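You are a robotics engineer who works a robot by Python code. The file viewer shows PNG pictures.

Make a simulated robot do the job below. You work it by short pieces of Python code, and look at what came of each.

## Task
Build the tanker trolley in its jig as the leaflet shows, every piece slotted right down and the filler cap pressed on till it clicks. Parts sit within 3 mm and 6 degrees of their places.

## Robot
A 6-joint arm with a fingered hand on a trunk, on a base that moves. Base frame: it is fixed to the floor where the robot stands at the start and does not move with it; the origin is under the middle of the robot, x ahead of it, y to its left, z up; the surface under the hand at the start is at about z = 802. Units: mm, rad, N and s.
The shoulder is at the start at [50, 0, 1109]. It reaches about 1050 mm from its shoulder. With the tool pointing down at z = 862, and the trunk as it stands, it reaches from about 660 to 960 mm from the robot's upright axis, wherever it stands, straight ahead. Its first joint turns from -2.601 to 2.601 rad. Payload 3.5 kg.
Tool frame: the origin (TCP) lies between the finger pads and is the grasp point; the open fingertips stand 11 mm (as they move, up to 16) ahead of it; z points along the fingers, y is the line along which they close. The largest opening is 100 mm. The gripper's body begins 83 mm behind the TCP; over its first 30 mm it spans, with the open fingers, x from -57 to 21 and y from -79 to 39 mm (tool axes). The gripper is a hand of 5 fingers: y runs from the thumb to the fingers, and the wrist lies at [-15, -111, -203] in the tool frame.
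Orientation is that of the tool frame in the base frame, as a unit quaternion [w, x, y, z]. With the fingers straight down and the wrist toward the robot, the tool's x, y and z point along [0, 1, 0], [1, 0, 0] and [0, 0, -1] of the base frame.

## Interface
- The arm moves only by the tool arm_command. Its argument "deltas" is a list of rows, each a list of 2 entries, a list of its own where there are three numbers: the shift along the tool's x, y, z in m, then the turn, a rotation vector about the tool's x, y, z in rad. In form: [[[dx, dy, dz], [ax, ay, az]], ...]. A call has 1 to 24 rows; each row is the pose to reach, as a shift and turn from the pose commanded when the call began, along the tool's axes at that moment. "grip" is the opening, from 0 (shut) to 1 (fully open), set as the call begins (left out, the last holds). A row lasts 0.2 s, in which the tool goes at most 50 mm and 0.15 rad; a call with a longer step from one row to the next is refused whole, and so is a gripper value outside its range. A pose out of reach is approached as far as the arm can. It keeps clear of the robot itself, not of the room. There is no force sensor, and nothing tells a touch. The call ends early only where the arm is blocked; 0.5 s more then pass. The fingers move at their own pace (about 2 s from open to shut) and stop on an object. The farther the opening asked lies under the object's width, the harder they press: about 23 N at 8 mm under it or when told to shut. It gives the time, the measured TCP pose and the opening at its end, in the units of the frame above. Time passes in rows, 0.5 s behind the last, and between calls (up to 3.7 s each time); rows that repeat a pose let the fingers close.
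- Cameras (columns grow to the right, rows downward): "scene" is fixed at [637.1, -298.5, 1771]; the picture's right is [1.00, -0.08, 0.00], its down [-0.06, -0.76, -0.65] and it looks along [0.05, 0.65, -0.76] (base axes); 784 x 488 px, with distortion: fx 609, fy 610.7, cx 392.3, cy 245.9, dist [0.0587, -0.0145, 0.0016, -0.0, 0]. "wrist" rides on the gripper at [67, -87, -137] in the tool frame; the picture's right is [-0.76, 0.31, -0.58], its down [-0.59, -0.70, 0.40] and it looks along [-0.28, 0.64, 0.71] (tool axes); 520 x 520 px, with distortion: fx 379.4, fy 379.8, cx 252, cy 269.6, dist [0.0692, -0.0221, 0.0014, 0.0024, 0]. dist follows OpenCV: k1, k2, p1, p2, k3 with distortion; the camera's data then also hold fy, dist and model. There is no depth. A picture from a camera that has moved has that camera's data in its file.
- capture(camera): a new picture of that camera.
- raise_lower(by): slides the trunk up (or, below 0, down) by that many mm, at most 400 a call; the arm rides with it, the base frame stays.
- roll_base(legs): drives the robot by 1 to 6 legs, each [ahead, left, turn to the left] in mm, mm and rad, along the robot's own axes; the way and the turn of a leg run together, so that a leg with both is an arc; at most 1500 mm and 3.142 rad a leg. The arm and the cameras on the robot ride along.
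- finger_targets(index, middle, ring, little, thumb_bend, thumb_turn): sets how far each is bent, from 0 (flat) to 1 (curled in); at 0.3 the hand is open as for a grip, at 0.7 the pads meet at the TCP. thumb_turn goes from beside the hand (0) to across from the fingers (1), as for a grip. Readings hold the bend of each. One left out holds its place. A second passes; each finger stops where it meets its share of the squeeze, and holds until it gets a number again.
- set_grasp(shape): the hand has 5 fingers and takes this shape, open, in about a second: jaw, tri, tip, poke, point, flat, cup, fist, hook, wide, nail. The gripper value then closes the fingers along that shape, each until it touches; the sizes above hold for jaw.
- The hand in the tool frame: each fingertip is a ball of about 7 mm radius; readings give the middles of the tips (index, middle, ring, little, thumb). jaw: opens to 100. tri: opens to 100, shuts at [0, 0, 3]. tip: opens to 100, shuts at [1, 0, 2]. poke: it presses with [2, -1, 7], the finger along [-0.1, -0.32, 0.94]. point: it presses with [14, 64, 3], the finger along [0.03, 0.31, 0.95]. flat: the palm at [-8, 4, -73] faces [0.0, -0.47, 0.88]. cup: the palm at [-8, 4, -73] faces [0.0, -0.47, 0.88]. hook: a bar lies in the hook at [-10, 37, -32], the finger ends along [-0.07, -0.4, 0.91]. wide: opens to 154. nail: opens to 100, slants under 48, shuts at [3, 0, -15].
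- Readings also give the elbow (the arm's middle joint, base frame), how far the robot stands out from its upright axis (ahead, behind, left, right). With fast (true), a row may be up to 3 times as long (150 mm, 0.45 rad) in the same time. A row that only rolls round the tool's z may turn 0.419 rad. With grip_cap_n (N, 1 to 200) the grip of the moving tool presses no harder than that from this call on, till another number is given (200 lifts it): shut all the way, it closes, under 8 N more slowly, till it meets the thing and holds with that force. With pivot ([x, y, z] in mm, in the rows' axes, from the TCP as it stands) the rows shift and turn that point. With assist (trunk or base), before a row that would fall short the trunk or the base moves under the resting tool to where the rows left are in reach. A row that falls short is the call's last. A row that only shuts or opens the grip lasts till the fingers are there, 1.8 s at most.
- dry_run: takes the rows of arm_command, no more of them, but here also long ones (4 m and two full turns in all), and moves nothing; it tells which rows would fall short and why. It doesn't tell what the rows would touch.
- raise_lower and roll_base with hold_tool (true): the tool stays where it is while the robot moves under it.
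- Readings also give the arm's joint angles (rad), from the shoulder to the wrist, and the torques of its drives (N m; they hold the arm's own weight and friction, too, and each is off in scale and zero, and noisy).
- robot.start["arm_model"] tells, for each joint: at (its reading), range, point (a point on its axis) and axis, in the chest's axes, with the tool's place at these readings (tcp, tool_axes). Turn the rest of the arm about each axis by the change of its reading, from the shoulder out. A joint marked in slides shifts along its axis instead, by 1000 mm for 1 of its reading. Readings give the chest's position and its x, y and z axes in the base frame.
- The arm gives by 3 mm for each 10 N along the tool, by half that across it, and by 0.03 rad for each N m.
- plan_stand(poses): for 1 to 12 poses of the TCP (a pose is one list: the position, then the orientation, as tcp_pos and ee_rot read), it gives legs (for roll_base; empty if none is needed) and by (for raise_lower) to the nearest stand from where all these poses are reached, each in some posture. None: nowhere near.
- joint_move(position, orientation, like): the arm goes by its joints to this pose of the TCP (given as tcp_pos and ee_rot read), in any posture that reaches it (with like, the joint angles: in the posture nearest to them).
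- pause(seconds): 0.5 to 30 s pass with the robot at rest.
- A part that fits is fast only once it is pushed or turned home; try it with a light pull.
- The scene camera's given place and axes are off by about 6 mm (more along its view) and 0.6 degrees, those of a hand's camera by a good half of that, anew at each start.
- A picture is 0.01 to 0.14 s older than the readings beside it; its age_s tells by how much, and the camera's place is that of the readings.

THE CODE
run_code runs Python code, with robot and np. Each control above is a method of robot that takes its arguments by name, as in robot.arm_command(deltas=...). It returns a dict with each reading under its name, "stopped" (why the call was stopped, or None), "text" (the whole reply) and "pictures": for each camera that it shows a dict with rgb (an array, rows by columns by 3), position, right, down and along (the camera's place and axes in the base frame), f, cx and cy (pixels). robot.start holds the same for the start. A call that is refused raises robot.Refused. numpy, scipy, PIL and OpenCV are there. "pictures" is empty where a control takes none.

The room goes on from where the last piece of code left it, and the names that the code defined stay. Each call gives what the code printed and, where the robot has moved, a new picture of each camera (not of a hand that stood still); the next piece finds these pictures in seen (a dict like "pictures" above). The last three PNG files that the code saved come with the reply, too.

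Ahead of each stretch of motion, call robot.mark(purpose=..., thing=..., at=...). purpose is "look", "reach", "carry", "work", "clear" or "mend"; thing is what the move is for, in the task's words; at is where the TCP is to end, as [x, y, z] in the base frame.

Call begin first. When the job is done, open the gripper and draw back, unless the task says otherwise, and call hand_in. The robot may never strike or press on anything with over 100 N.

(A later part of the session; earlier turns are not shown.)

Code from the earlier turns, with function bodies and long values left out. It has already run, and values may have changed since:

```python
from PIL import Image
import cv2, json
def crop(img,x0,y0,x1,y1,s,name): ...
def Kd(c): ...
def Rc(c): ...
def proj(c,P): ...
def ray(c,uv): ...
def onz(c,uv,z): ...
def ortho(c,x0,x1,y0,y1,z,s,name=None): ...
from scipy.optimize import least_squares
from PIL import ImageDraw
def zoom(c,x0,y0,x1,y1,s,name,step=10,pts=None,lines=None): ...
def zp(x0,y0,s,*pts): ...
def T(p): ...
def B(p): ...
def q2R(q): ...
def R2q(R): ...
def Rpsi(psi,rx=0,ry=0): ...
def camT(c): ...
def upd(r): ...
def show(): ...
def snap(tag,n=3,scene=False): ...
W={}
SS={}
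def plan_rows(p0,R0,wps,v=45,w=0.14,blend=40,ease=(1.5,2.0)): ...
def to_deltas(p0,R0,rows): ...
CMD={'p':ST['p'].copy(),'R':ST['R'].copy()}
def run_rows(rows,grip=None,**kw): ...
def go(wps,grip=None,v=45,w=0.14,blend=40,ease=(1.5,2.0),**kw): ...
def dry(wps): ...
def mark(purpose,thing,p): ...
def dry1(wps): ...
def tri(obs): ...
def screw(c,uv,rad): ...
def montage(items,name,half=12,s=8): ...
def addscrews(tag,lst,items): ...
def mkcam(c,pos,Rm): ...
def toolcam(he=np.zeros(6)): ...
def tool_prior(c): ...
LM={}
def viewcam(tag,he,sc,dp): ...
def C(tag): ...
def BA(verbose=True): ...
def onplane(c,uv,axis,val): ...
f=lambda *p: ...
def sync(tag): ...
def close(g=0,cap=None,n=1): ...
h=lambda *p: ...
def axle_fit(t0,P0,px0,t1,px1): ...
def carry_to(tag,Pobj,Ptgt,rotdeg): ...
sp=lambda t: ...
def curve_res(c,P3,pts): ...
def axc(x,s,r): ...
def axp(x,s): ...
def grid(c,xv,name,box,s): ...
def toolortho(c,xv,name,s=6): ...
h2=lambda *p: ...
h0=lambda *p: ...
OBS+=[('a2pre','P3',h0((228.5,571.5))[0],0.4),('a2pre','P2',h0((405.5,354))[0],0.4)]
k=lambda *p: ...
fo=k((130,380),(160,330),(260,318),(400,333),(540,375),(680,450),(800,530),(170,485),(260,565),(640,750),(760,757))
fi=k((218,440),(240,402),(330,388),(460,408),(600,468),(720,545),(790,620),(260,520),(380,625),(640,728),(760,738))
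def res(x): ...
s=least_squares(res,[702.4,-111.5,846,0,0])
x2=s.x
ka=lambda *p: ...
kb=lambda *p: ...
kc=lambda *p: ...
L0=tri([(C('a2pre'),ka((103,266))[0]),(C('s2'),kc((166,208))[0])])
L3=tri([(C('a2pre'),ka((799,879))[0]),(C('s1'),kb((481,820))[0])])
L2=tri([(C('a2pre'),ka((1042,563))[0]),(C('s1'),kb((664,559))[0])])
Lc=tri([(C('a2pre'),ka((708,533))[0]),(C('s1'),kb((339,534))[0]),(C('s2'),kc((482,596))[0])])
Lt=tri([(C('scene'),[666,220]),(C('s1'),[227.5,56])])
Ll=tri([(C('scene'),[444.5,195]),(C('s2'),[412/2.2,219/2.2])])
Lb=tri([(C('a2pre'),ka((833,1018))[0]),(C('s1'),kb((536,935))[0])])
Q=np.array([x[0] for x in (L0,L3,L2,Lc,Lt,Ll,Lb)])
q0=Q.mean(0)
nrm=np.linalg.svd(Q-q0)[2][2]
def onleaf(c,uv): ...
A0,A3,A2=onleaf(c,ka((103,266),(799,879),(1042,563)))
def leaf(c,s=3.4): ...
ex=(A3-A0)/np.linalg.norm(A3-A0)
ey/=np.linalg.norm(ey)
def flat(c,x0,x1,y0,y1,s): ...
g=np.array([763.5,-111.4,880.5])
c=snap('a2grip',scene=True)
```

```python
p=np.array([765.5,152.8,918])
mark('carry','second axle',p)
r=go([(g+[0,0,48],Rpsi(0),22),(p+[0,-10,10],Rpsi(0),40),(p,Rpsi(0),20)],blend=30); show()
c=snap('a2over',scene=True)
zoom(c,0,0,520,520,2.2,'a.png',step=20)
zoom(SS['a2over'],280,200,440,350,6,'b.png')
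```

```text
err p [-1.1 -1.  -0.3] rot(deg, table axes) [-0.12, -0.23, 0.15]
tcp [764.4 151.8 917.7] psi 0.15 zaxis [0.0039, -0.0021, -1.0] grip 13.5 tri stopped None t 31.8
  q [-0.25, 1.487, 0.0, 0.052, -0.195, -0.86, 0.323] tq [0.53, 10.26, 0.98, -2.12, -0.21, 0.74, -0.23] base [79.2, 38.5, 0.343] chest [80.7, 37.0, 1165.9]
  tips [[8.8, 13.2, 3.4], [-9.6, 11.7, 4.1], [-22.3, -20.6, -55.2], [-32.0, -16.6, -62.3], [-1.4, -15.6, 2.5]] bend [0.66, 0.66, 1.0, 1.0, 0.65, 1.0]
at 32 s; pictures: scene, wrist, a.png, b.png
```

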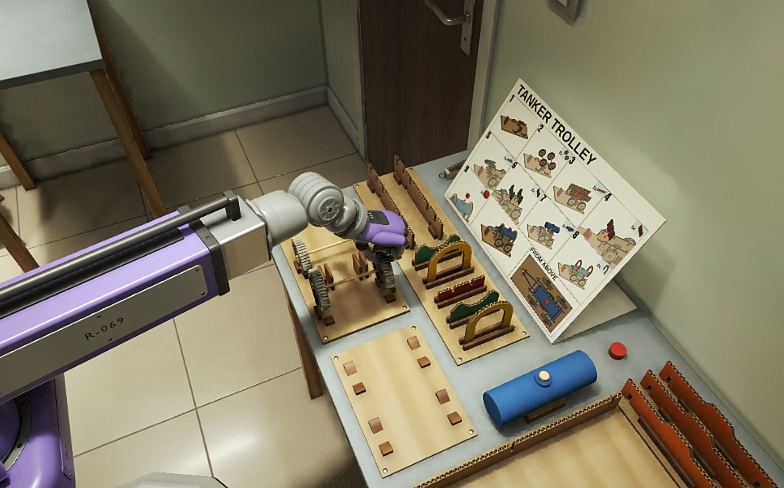

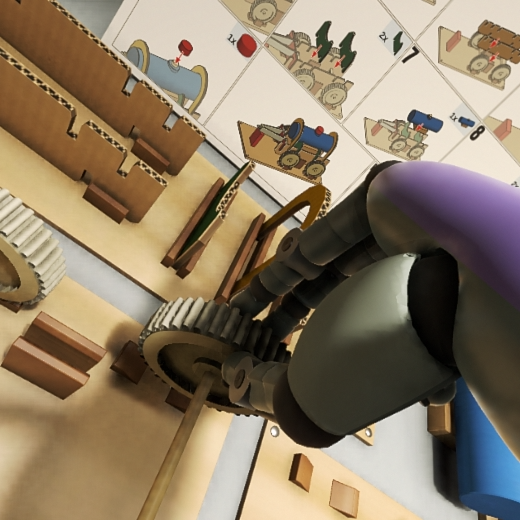

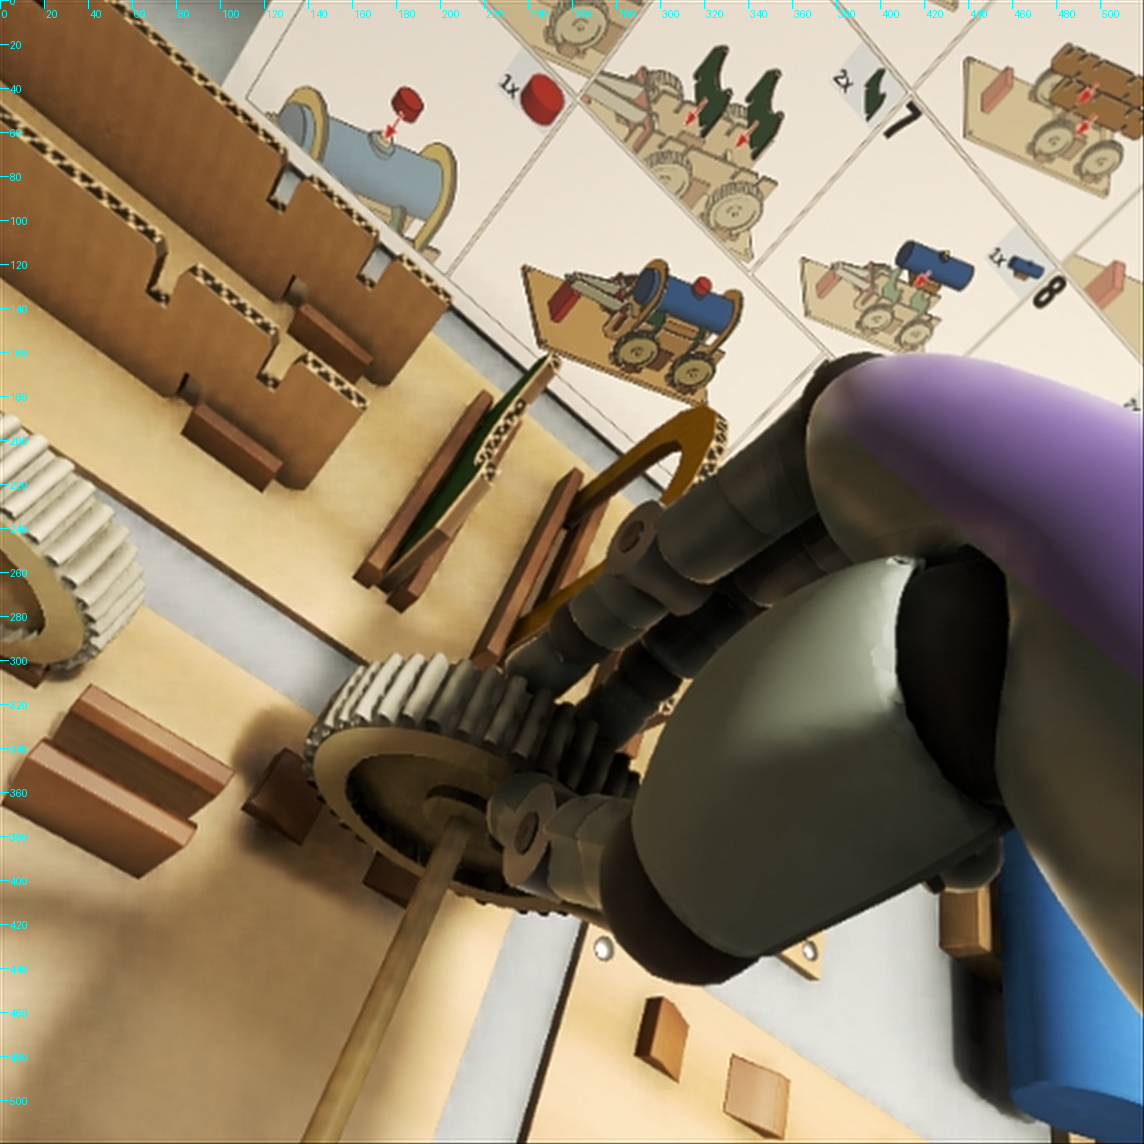

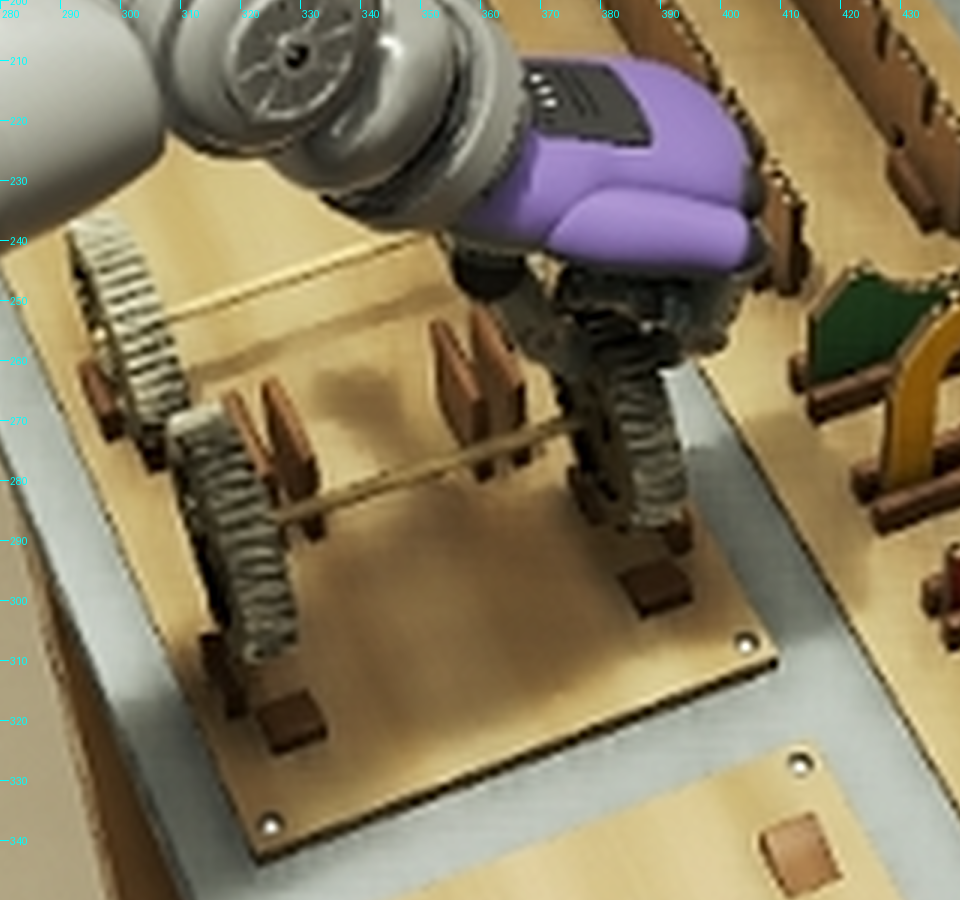

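```python
OBS+=[('a2over','A1',h0((603.5,947))[0],0.4),('a2over','P3',h0((811,949))[0],0.5),('scene','A1',np.array([413.35,327.2]),0.3),
      ('a2grip','P3',h((340,325))[0],0.4),('a2grip','P2',h((549.5,68))[0],0.4),('a2over','g3',h0((139,879))[0],0.7),('a1pre','g3',f((798,818))[0],0.5)]
LM['g3']=np.array([730.5,195.2,809.7])
BA()
c=C('a2over'); s_=sp('a2over')
fo=h0((313,765),(330,735),(390,726),(450,738),(325,800),(370,850),(490,897),(540,909))
fi=h0((346,790),(360,765),(400,757),(450,766),(490,785),(360,825),(400,860))
def rod(x): return np.array([axp(x,-70),axp(x,0),axp(x,70)])
def res(x): 
    return np.r_[curve_res(c,axc(x,54,34.8),fo),curve_res(c,axc(x,54,26.8),fi),2*curve_res(c,rod(x),h0((458,826),(318,1140))),3*curve_res(s_,rod(x),zp(280,200,6,(280,519),(578,425)))]
s=least_squares(res,[703,152,883,0,0]); x2=s.x; print(x2[:3],np.degrees(x2[3:5]),s.fun, c['tp'])
print(axp(x2,-61.5),axp(x2,61.5))
print('axle 1 ring',onplane(c,h0((78,650),(45,615)),0,756))
zoom(c,0,160,330,520,3,'a.png',lines=[proj(c,axc(x2,54,34.8)),proj(c,axc(x2,54,26.8)),proj(c,rod(x2))]+[proj(c,axc(np.array([702,272.8,849.3,0,0]),a_,b_)) for a_,b_ in [(54,34.8),(54,26.8),(69.5,39)]])
```

```text
a1grip {}
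a1mend {'po1': [-0.1, 0.7]}
a1open {}
a1over {'po1': [-0.0, -0.8]}
a1pre {}
a1set {}
a2grip {}
a2over {}
a2pre {}
s1 {}
s2 {}
scene {}
cost 11.4 he [-1.8  1.2  6.1] [0.32, 0.14, 0.2] sd [0.6 0.6 0.8] [0.11, 0.11, 0.11]
sc [-5.9 -1.3 -4.4] [-0.04, 0.34, -0.13]
{'A0': [626.7, 55.5, 806.8], 'A1': [780.7, 55.2, 806.8], 'A2': [779.6, -163.8, 806.8], 'A3': [625.9, -162.7, 806.8], 'J0': [625.2, 445.5, 809.7], 'J1': [784.7, 444.7, 809.7], 'J2': [784.0, 101.0, 809.7], 'J3': [623.9, 101.7, 809.7], 'P0': [828.0, 449.1, 807.2], 'P1': [961.5, 448.7, 807.2], 'P2': [960.1, -39.4, 807.2], 'P3': [826.2, -39.2, 807.2], 'c1': [633.8, 243.3, 809.1], 'c2': [651.8, 243.2, 809.6], 'g1': [659.1, 195.4, 809.6], 'g2': [677.7, 195.1, 810.1], 'g3': [730.7, 194.8, 809.8], 'po1': [685.3, 404.7, 809.6]}
views {'a1grip': [0.1, -0.0, -0.1], 'a1mend': [0.1, 0.4, 0.1], 'a1open': [-0.3, 0.2, 0.0], 'a1over': [0.1, -0.3, 0.0], 'a1pre': [0.0, 0.1, -0.2], 'a1set': [-0.2, -0.2, 0.0], 'a2grip': [-0.4, -0.3, -0.1], 'a2over': [-0.3, -0.0, -0.2], 'a2pre': [0.2, -0.0, 0.0], 's1': [0.0, 0.2, -0.0], 's2': [0.8, -0.0, 0.3]}
tips [[-0.3, 0.1], [-0.8, -0.2], [1.7, 0.2]]
[698.8 152.3 882.9] [ 1.3 -1.1] [ 0.4 -1.6 -1.6 -1.5  1.2 -0.3  3.5  1.4  0.4  1.7  1.4  1.1  2.2 -1.9 -2.6  0.9 -0.2 -0.9  0.5] [763.6 152.4 917.4]
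[637.4 153.5 884.3] [760.3 151.2 881.5]
axle 1 ring [[756.  237.4 848.3]
 [756.  246.2 855.3]]
at 32 s; pictures: a.png
```

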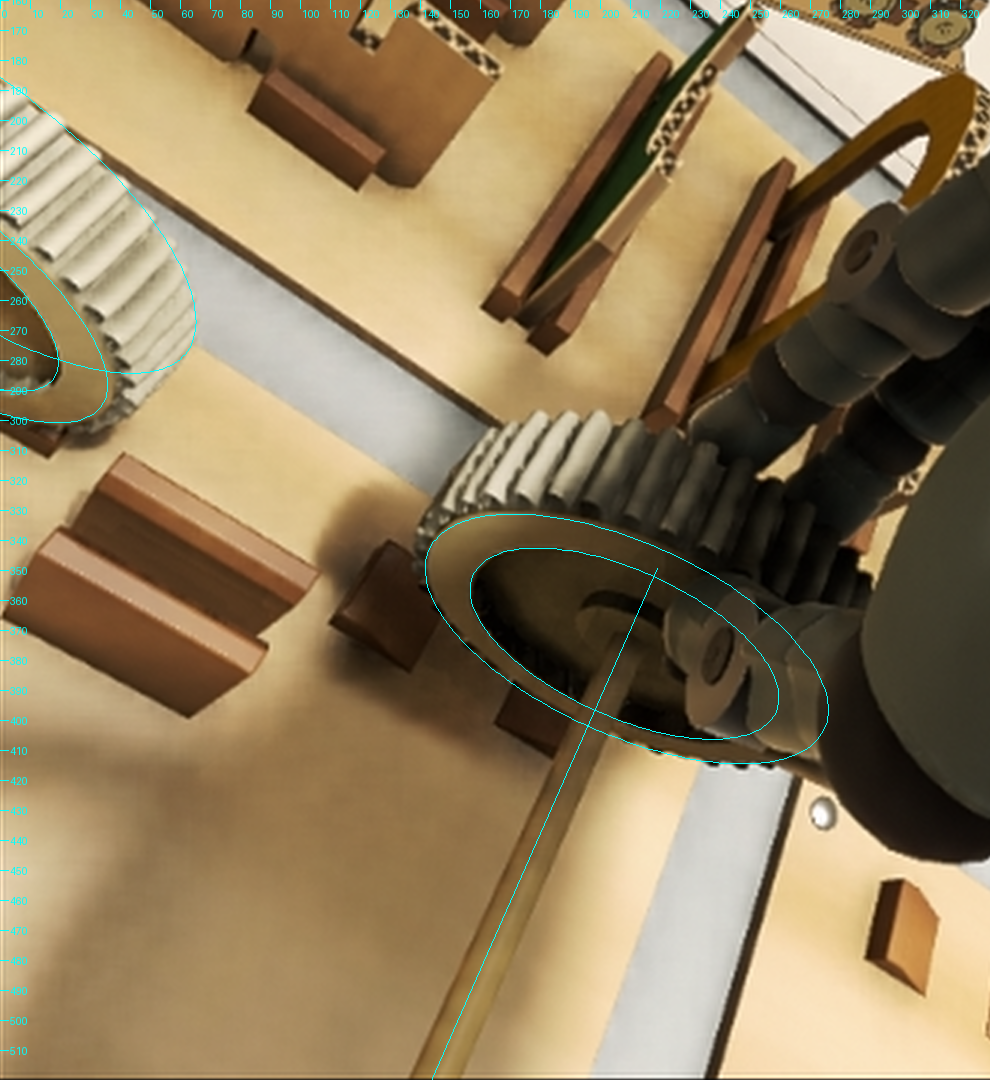

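```python
sync('a2over')
p,R=carry_to('a2over',[700.2,152.3,882.9],[704.2,152.9,849.3],[0,-1.0,0.9]); print(p)
mark('carry','second axle',p)
r=go([(p+[0,0,18],R,16),(p,R,10)],blend=15); show()
c=snap('a2set',scene=True)
zoom(c,0,0,520,520,2.2,'a.png',step=20)
zoom(SS['a2set'],280,200,440,350,6,'b.png')
```

```text
[766.9 154.  884.9]
err p [0.5 1.2 1.8] rot(deg, table axes) [0.31, 0.21, -0.05]
tcp [767.4 155.2 886.7] psi 0.98 zaxis [0.0177, 0.0028, -0.9998] grip 13.2 tri stopped None t 33.1
  q [-0.248, 1.424, 0.0, 0.056, -0.197, -0.778, 0.326] tq [1.27, 10.15, 1.17, -3.37, -0.3, 0.73, -0.22] base [79.2, 38.5, 0.341] chest [80.7, 37.0, 1165.9]
  tips [[7.9, 12.0, 3.6], [-8.4, 12.7, 4.7], [-22.3, -20.6, -55.2], [-32.0, -16.6, -62.3], [-0.9, -16.5, 2.9]] bend [0.67, 0.66, 1.0, 1.0, 0.65, 1.0]
at 33 s; pictures: scene, wrist, a.png, b.png
```

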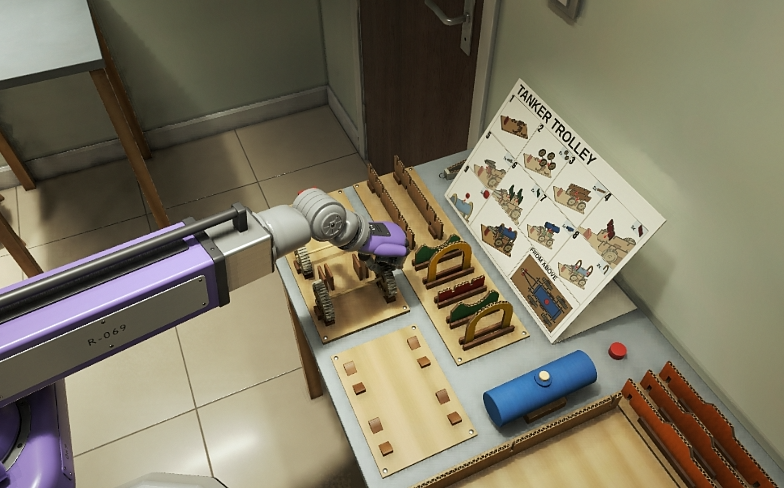

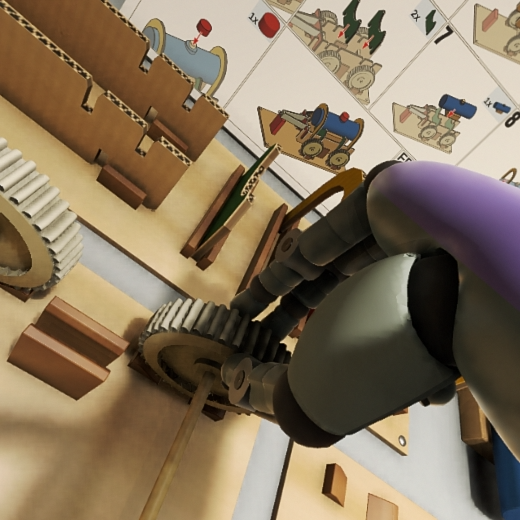

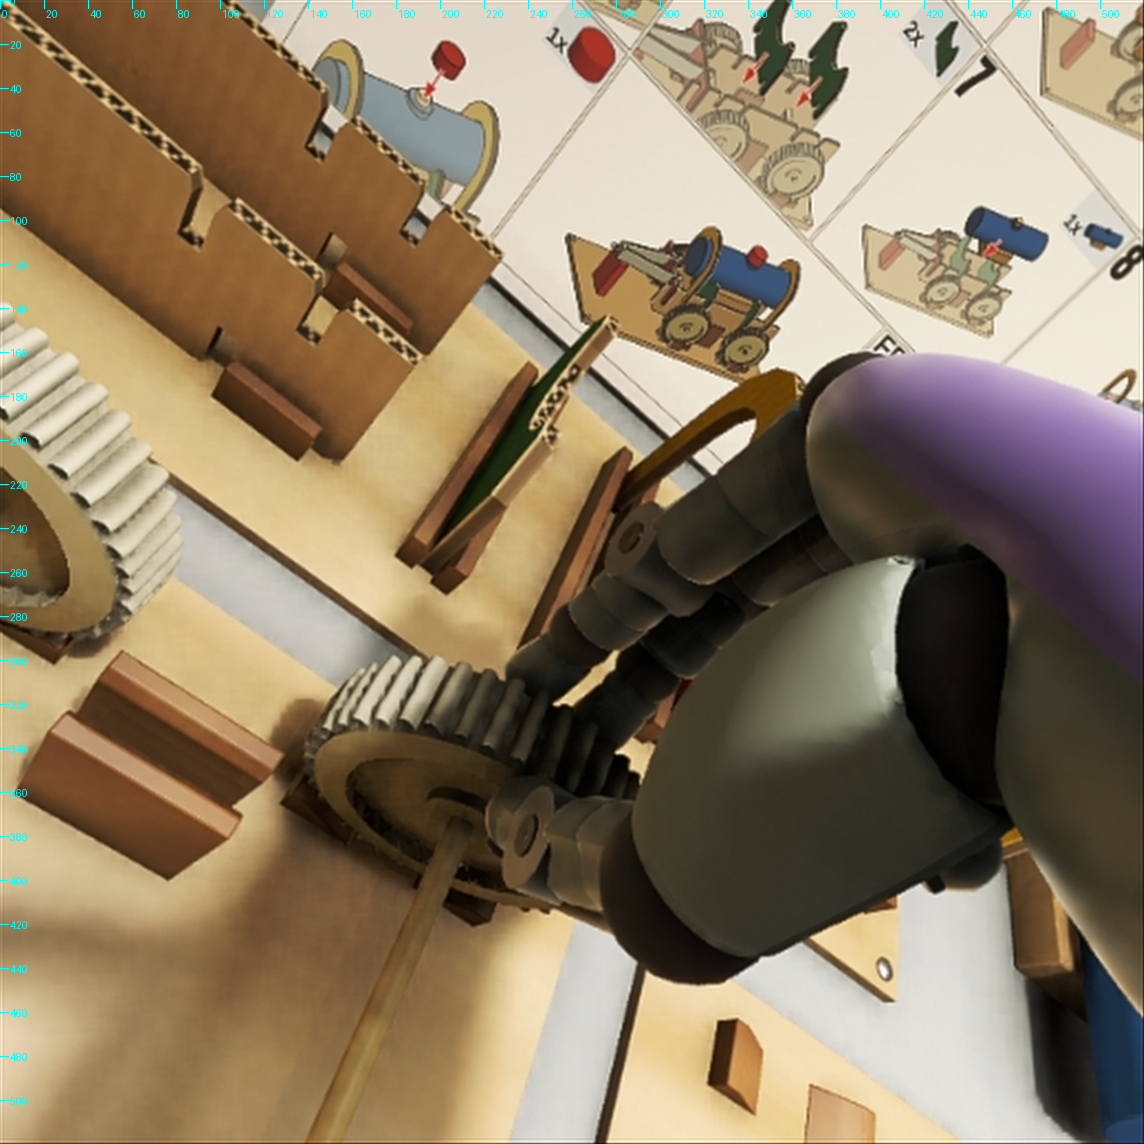

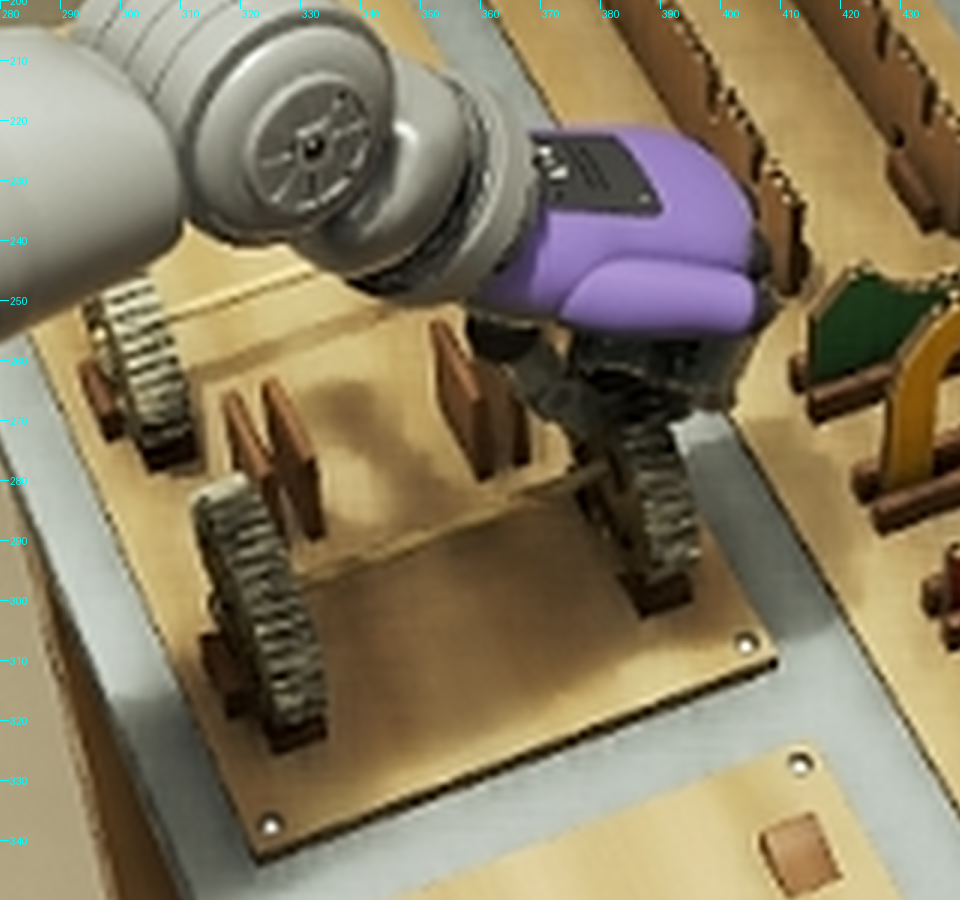

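```python
OBS+=[('a2set','P3',h0((884.5,969))[0],0.5),('a2set','g3',h0((169,880))[0],0.7)]
# holder foot corners as extra landmarks
for n,o in {'h1':[('a2set',h0((297,461))[0]),('a2over',h0((262,492))[0])],'h2':[('a2set',h0((212,396))[0]),('a2over',h0((181,434))[0])],'h3':[('a2set',h0((446,595))[0]),('a2over',h0((401,613))[0]),('s2',h0((250,418))[0])][:2]}.items():
    LM[n]=onz(C(o[0][0]),[o[0][1]],807)[0]; print(n,LM[n],onz(C(o[1][0]),[o[1][1]],807)[0])
    for t,uv in o: OBS.append((t,n,uv,0.7))
BA(False)
def rect(c,axis,val,a0,a1,z0,z1,s,step=10,flip=False):
    "redraw the vertical plane axis=val; horizontal coordinate runs a0->a1"
    A,Z=np.meshgrid(np.linspace(a0,a1,int(abs(a1-a0)*s),endpoint=False),np.linspace(z1,z0,int((z1-z0)*s),endpoint=False))
    P=np.zeros((A.size,3)); P[:,axis]=val; P[:,1-axis]=A.ravel(); P[:,2]=Z.ravel()
    uv=proj(c,P).astype(np.float32)
    im=Image.fromarray(cv2.remap(c['rgb'],uv[:,0].reshape(A.shape),uv[:,1].reshape(A.shape),cv2.INTER_CUBIC)); d=ImageDraw.Draw(im)
    for a in range(int(np.ceil(min(a0,a1)/step))*step,int(max(a0,a1)),step):
        x=abs(a-a0)*s; d.line([(x,0),(x,8)],fill=(0,255,255)); d.text((x-8,9),str(a),fill=(0,255,255))
    for z in range(int(np.ceil(z0/step))*step,int(z1),step):
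        y=(z1-z)*s; d.line([(0,y),(8,y)],fill=(0,255,255)); d.text((10,y-5),str(z),fill=(0,255,255))
    return np.array(im)
for t,p in [('a2set',(333,460)),('a2over',(283,484))]: print(onz(C(t),h0(p),807.2))
print(tri([(C('a2set'),h0((414,368))[0]),(C('a2over'),h0((361,411))[0]),(C('s2'),h0((291,281))[0])]))
print(tri([(C('a2set'),h0((498,261))[0]),(C('a2over'),h0((448,306))[0]),(C('s2'),h0((405,302))[0])]))
Image.fromarray(np.vstack([rect(C(t),0,857.5,480,220,795,885,5) for t in ('a2set','s2','scene')])).save('a.png')
Image.fromarray(np.vstack([rect(C(t),0,923,480,220,795,885,5) for t in ('a2set','s2','scene')])).save('b.png')
```

```text
h1 [848.5 233.3 807. ] [848.8 232.4 807. ]
h2 [848.7 262.6 807. ] [848.6 262.  807. ]
h3 [841.8 172.9 807. ] [841.8 172.2 807. ]
[[857.4 225.2 807.2]]
[[856.4 229.2 807.2]]
(array([859.2, 222.9, 856.3]), [[-0.5, -0.3], [0.6, 0.1], [-0.1, 0.1]])
(array([924.5, 222.6, 856.3]), [[0.0, 1.2], [-0.3, -0.1], [0.4, -0.5]])
at 33 s; pictures: a.png, b.png
```

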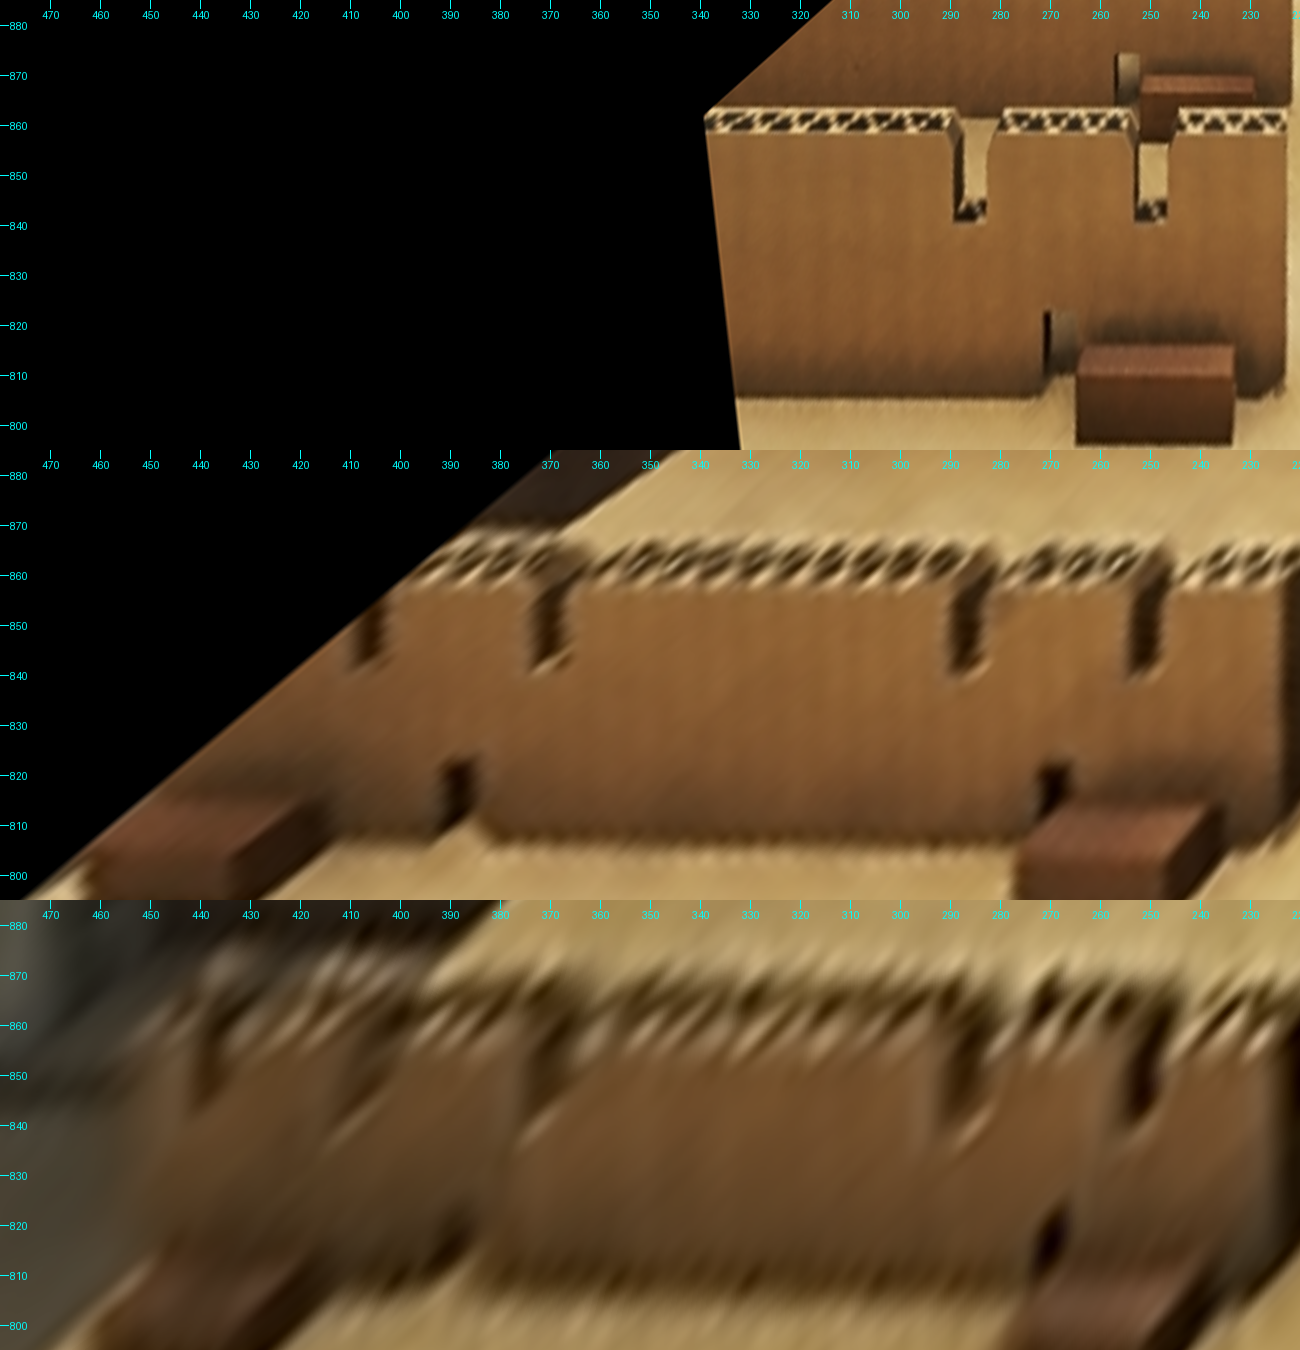

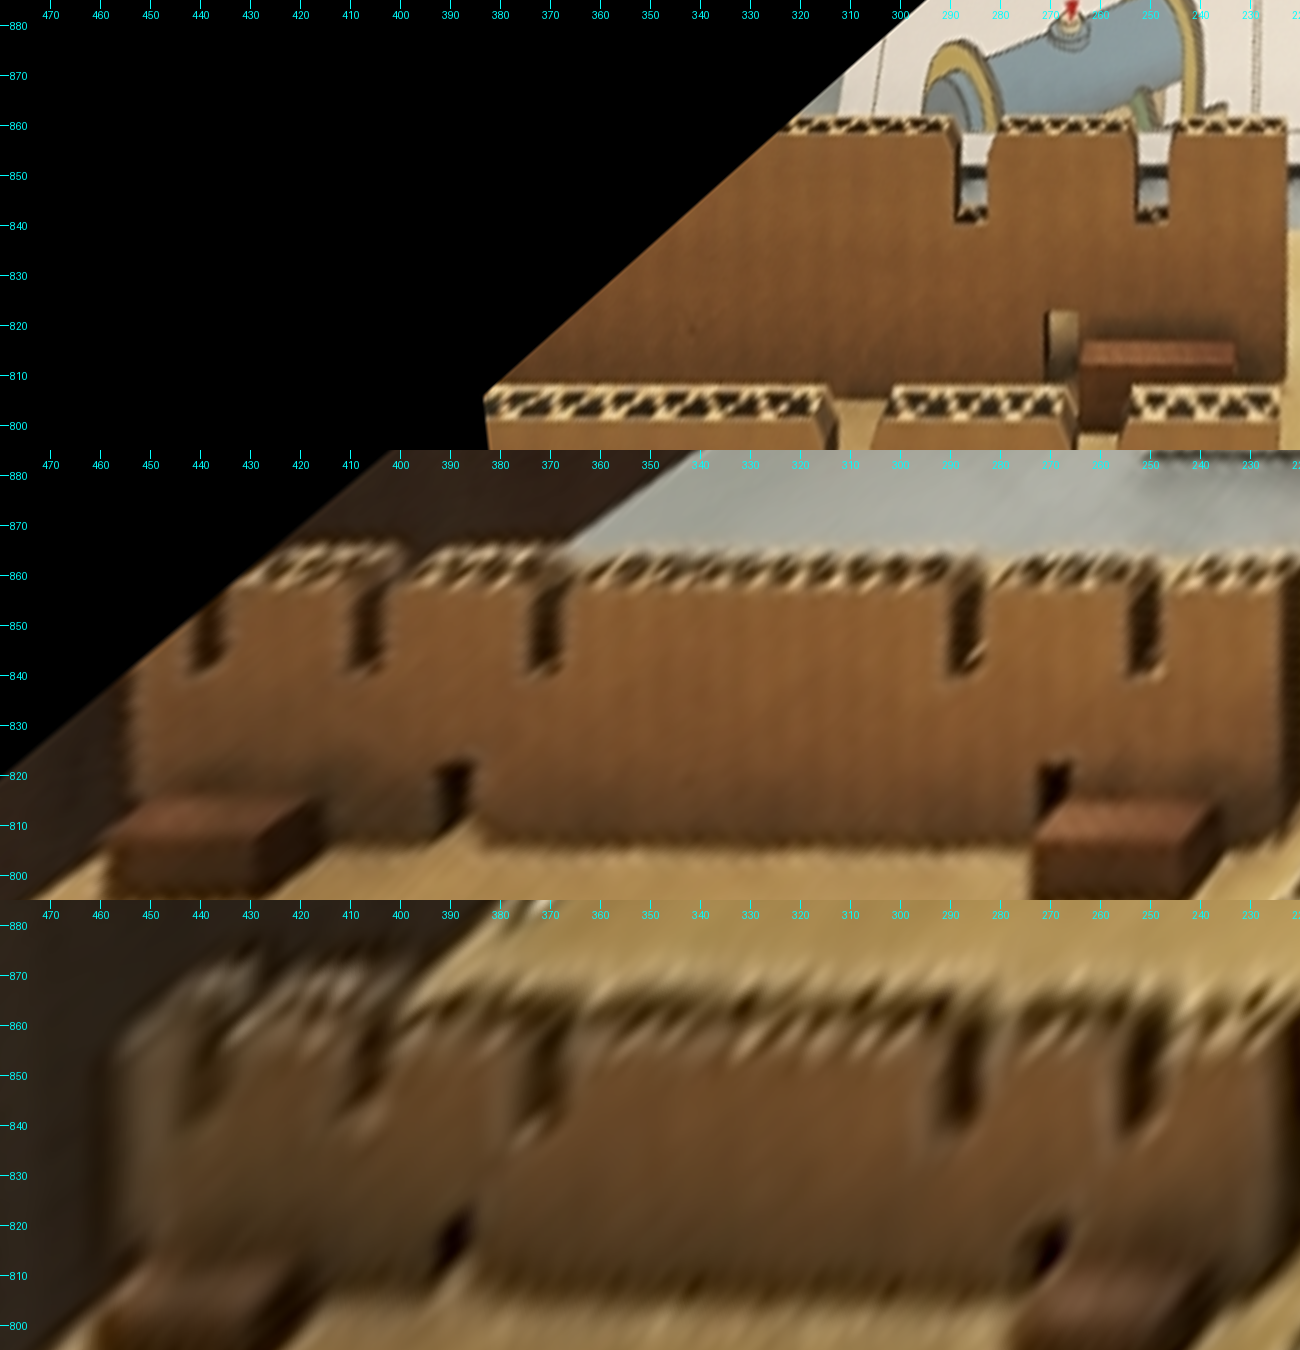

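```python
sync('a2set'); p0=CMD['p'].copy()
mark('clear','second axle',p0+[0,0,30])
r=close(0.32)
g=np.array([861,337.8,849.5])
mark('reach','first side rail',g+[0,0,36])
r=go([(p0+[0,0,35],CMD['R'].copy(),25),(g+[-10,-20,68],Rpsi(0)),(g+[0,0,36],Rpsi(0),25)],blend=25); show()
c=snap('r1pre',scene=True)
zoom(c,0,0,520,520,2.2,'a.png',step=20)
zoom(SS['r1pre'],280,200,440,350,6,'b.png')
```

```text
err p [-0.1  0.   0.8] rot(deg, table axes) [0.03, 0.11, 0.01]
err p [-0.5 -0.1  0.6] rot(deg, table axes) [-0.35, -0.1, 0.15]
tcp [860.5 337.7 886.1] psi 0.15 zaxis [0.0018, -0.0061, -1.0] grip 33.6 tri stopped None t 37.6
  q [-0.476, 1.459, 0.0, 0.211, -0.363, -0.901, 0.618] tq [1.35, 13.19, 1.0, -2.23, -0.41, 0.56, -0.27] base [79.2, 38.5, 0.343] chest [80.7, 37.5, 1165.9]
  tips [[8.6, 23.4, 3.3], [-8.6, 23.6, 4.1], [-23.8, -16.5, -41.6], [-32.8, -15.1, -48.8], [0.4, -23.8, 2.8]] bend [0.58, 0.57, 0.94, 0.96, 0.57, 1.0]
at 38 s; pictures: scene, wrist, a.png, b.png
```

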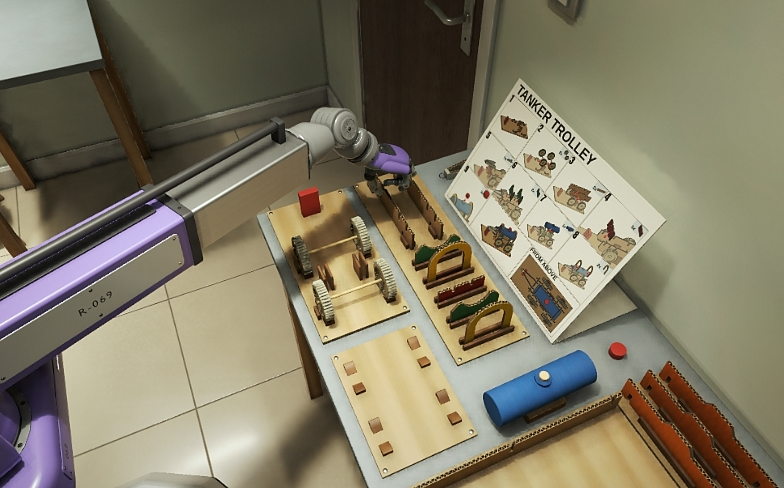

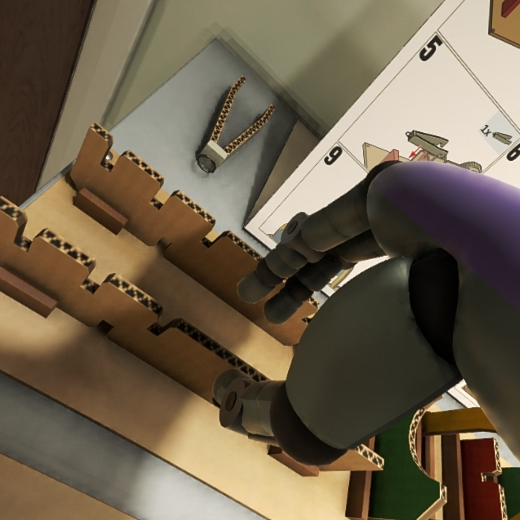

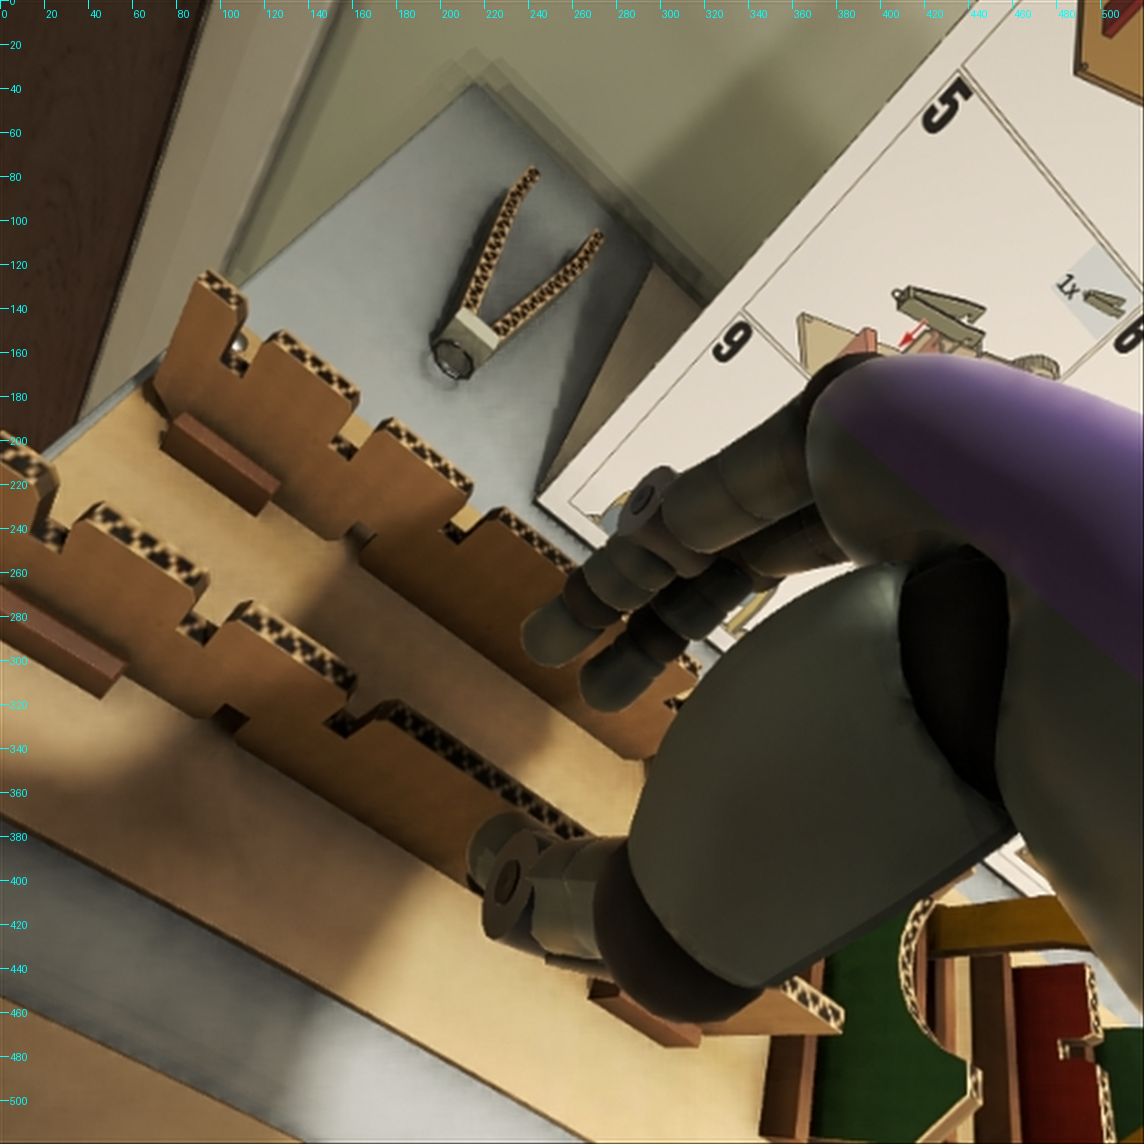

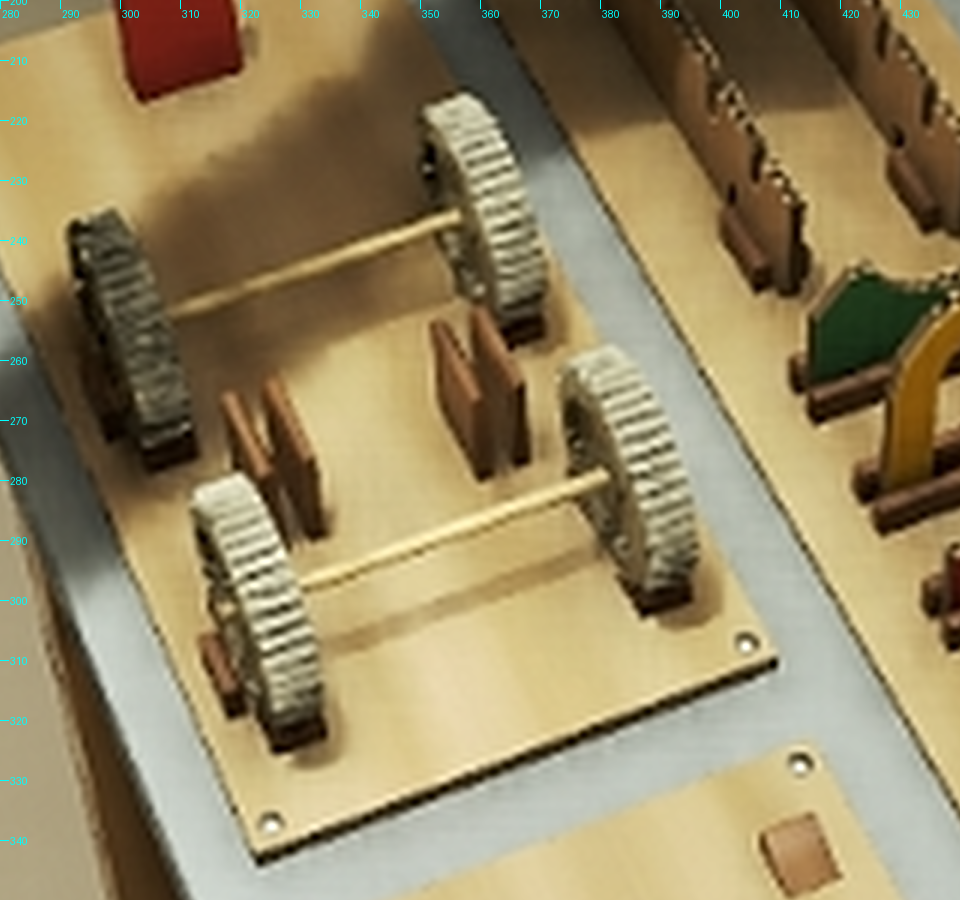

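```python
OBS+=[('r1pre','h1',h0((697,1047))[0],0.7),('r1pre','P1',h0((238,342))[0],1.0)]
BA(False); c=C('r1pre'); print(c['tp'])
Image.fromarray(np.vstack([rect(c,0,858.5,460,310,795,875,9),rect(C('a2set'),0,858.5,350,200,795,875,9)])).save('a.png')
zoom(c,180,60,300,190,9,'b.png')
zoom(C('s2'),180,50,240,95,14,'c.png')
```

```text
[858.  338.1 884.2]
at 38 s; pictures: a.png, b.png, c.png
```

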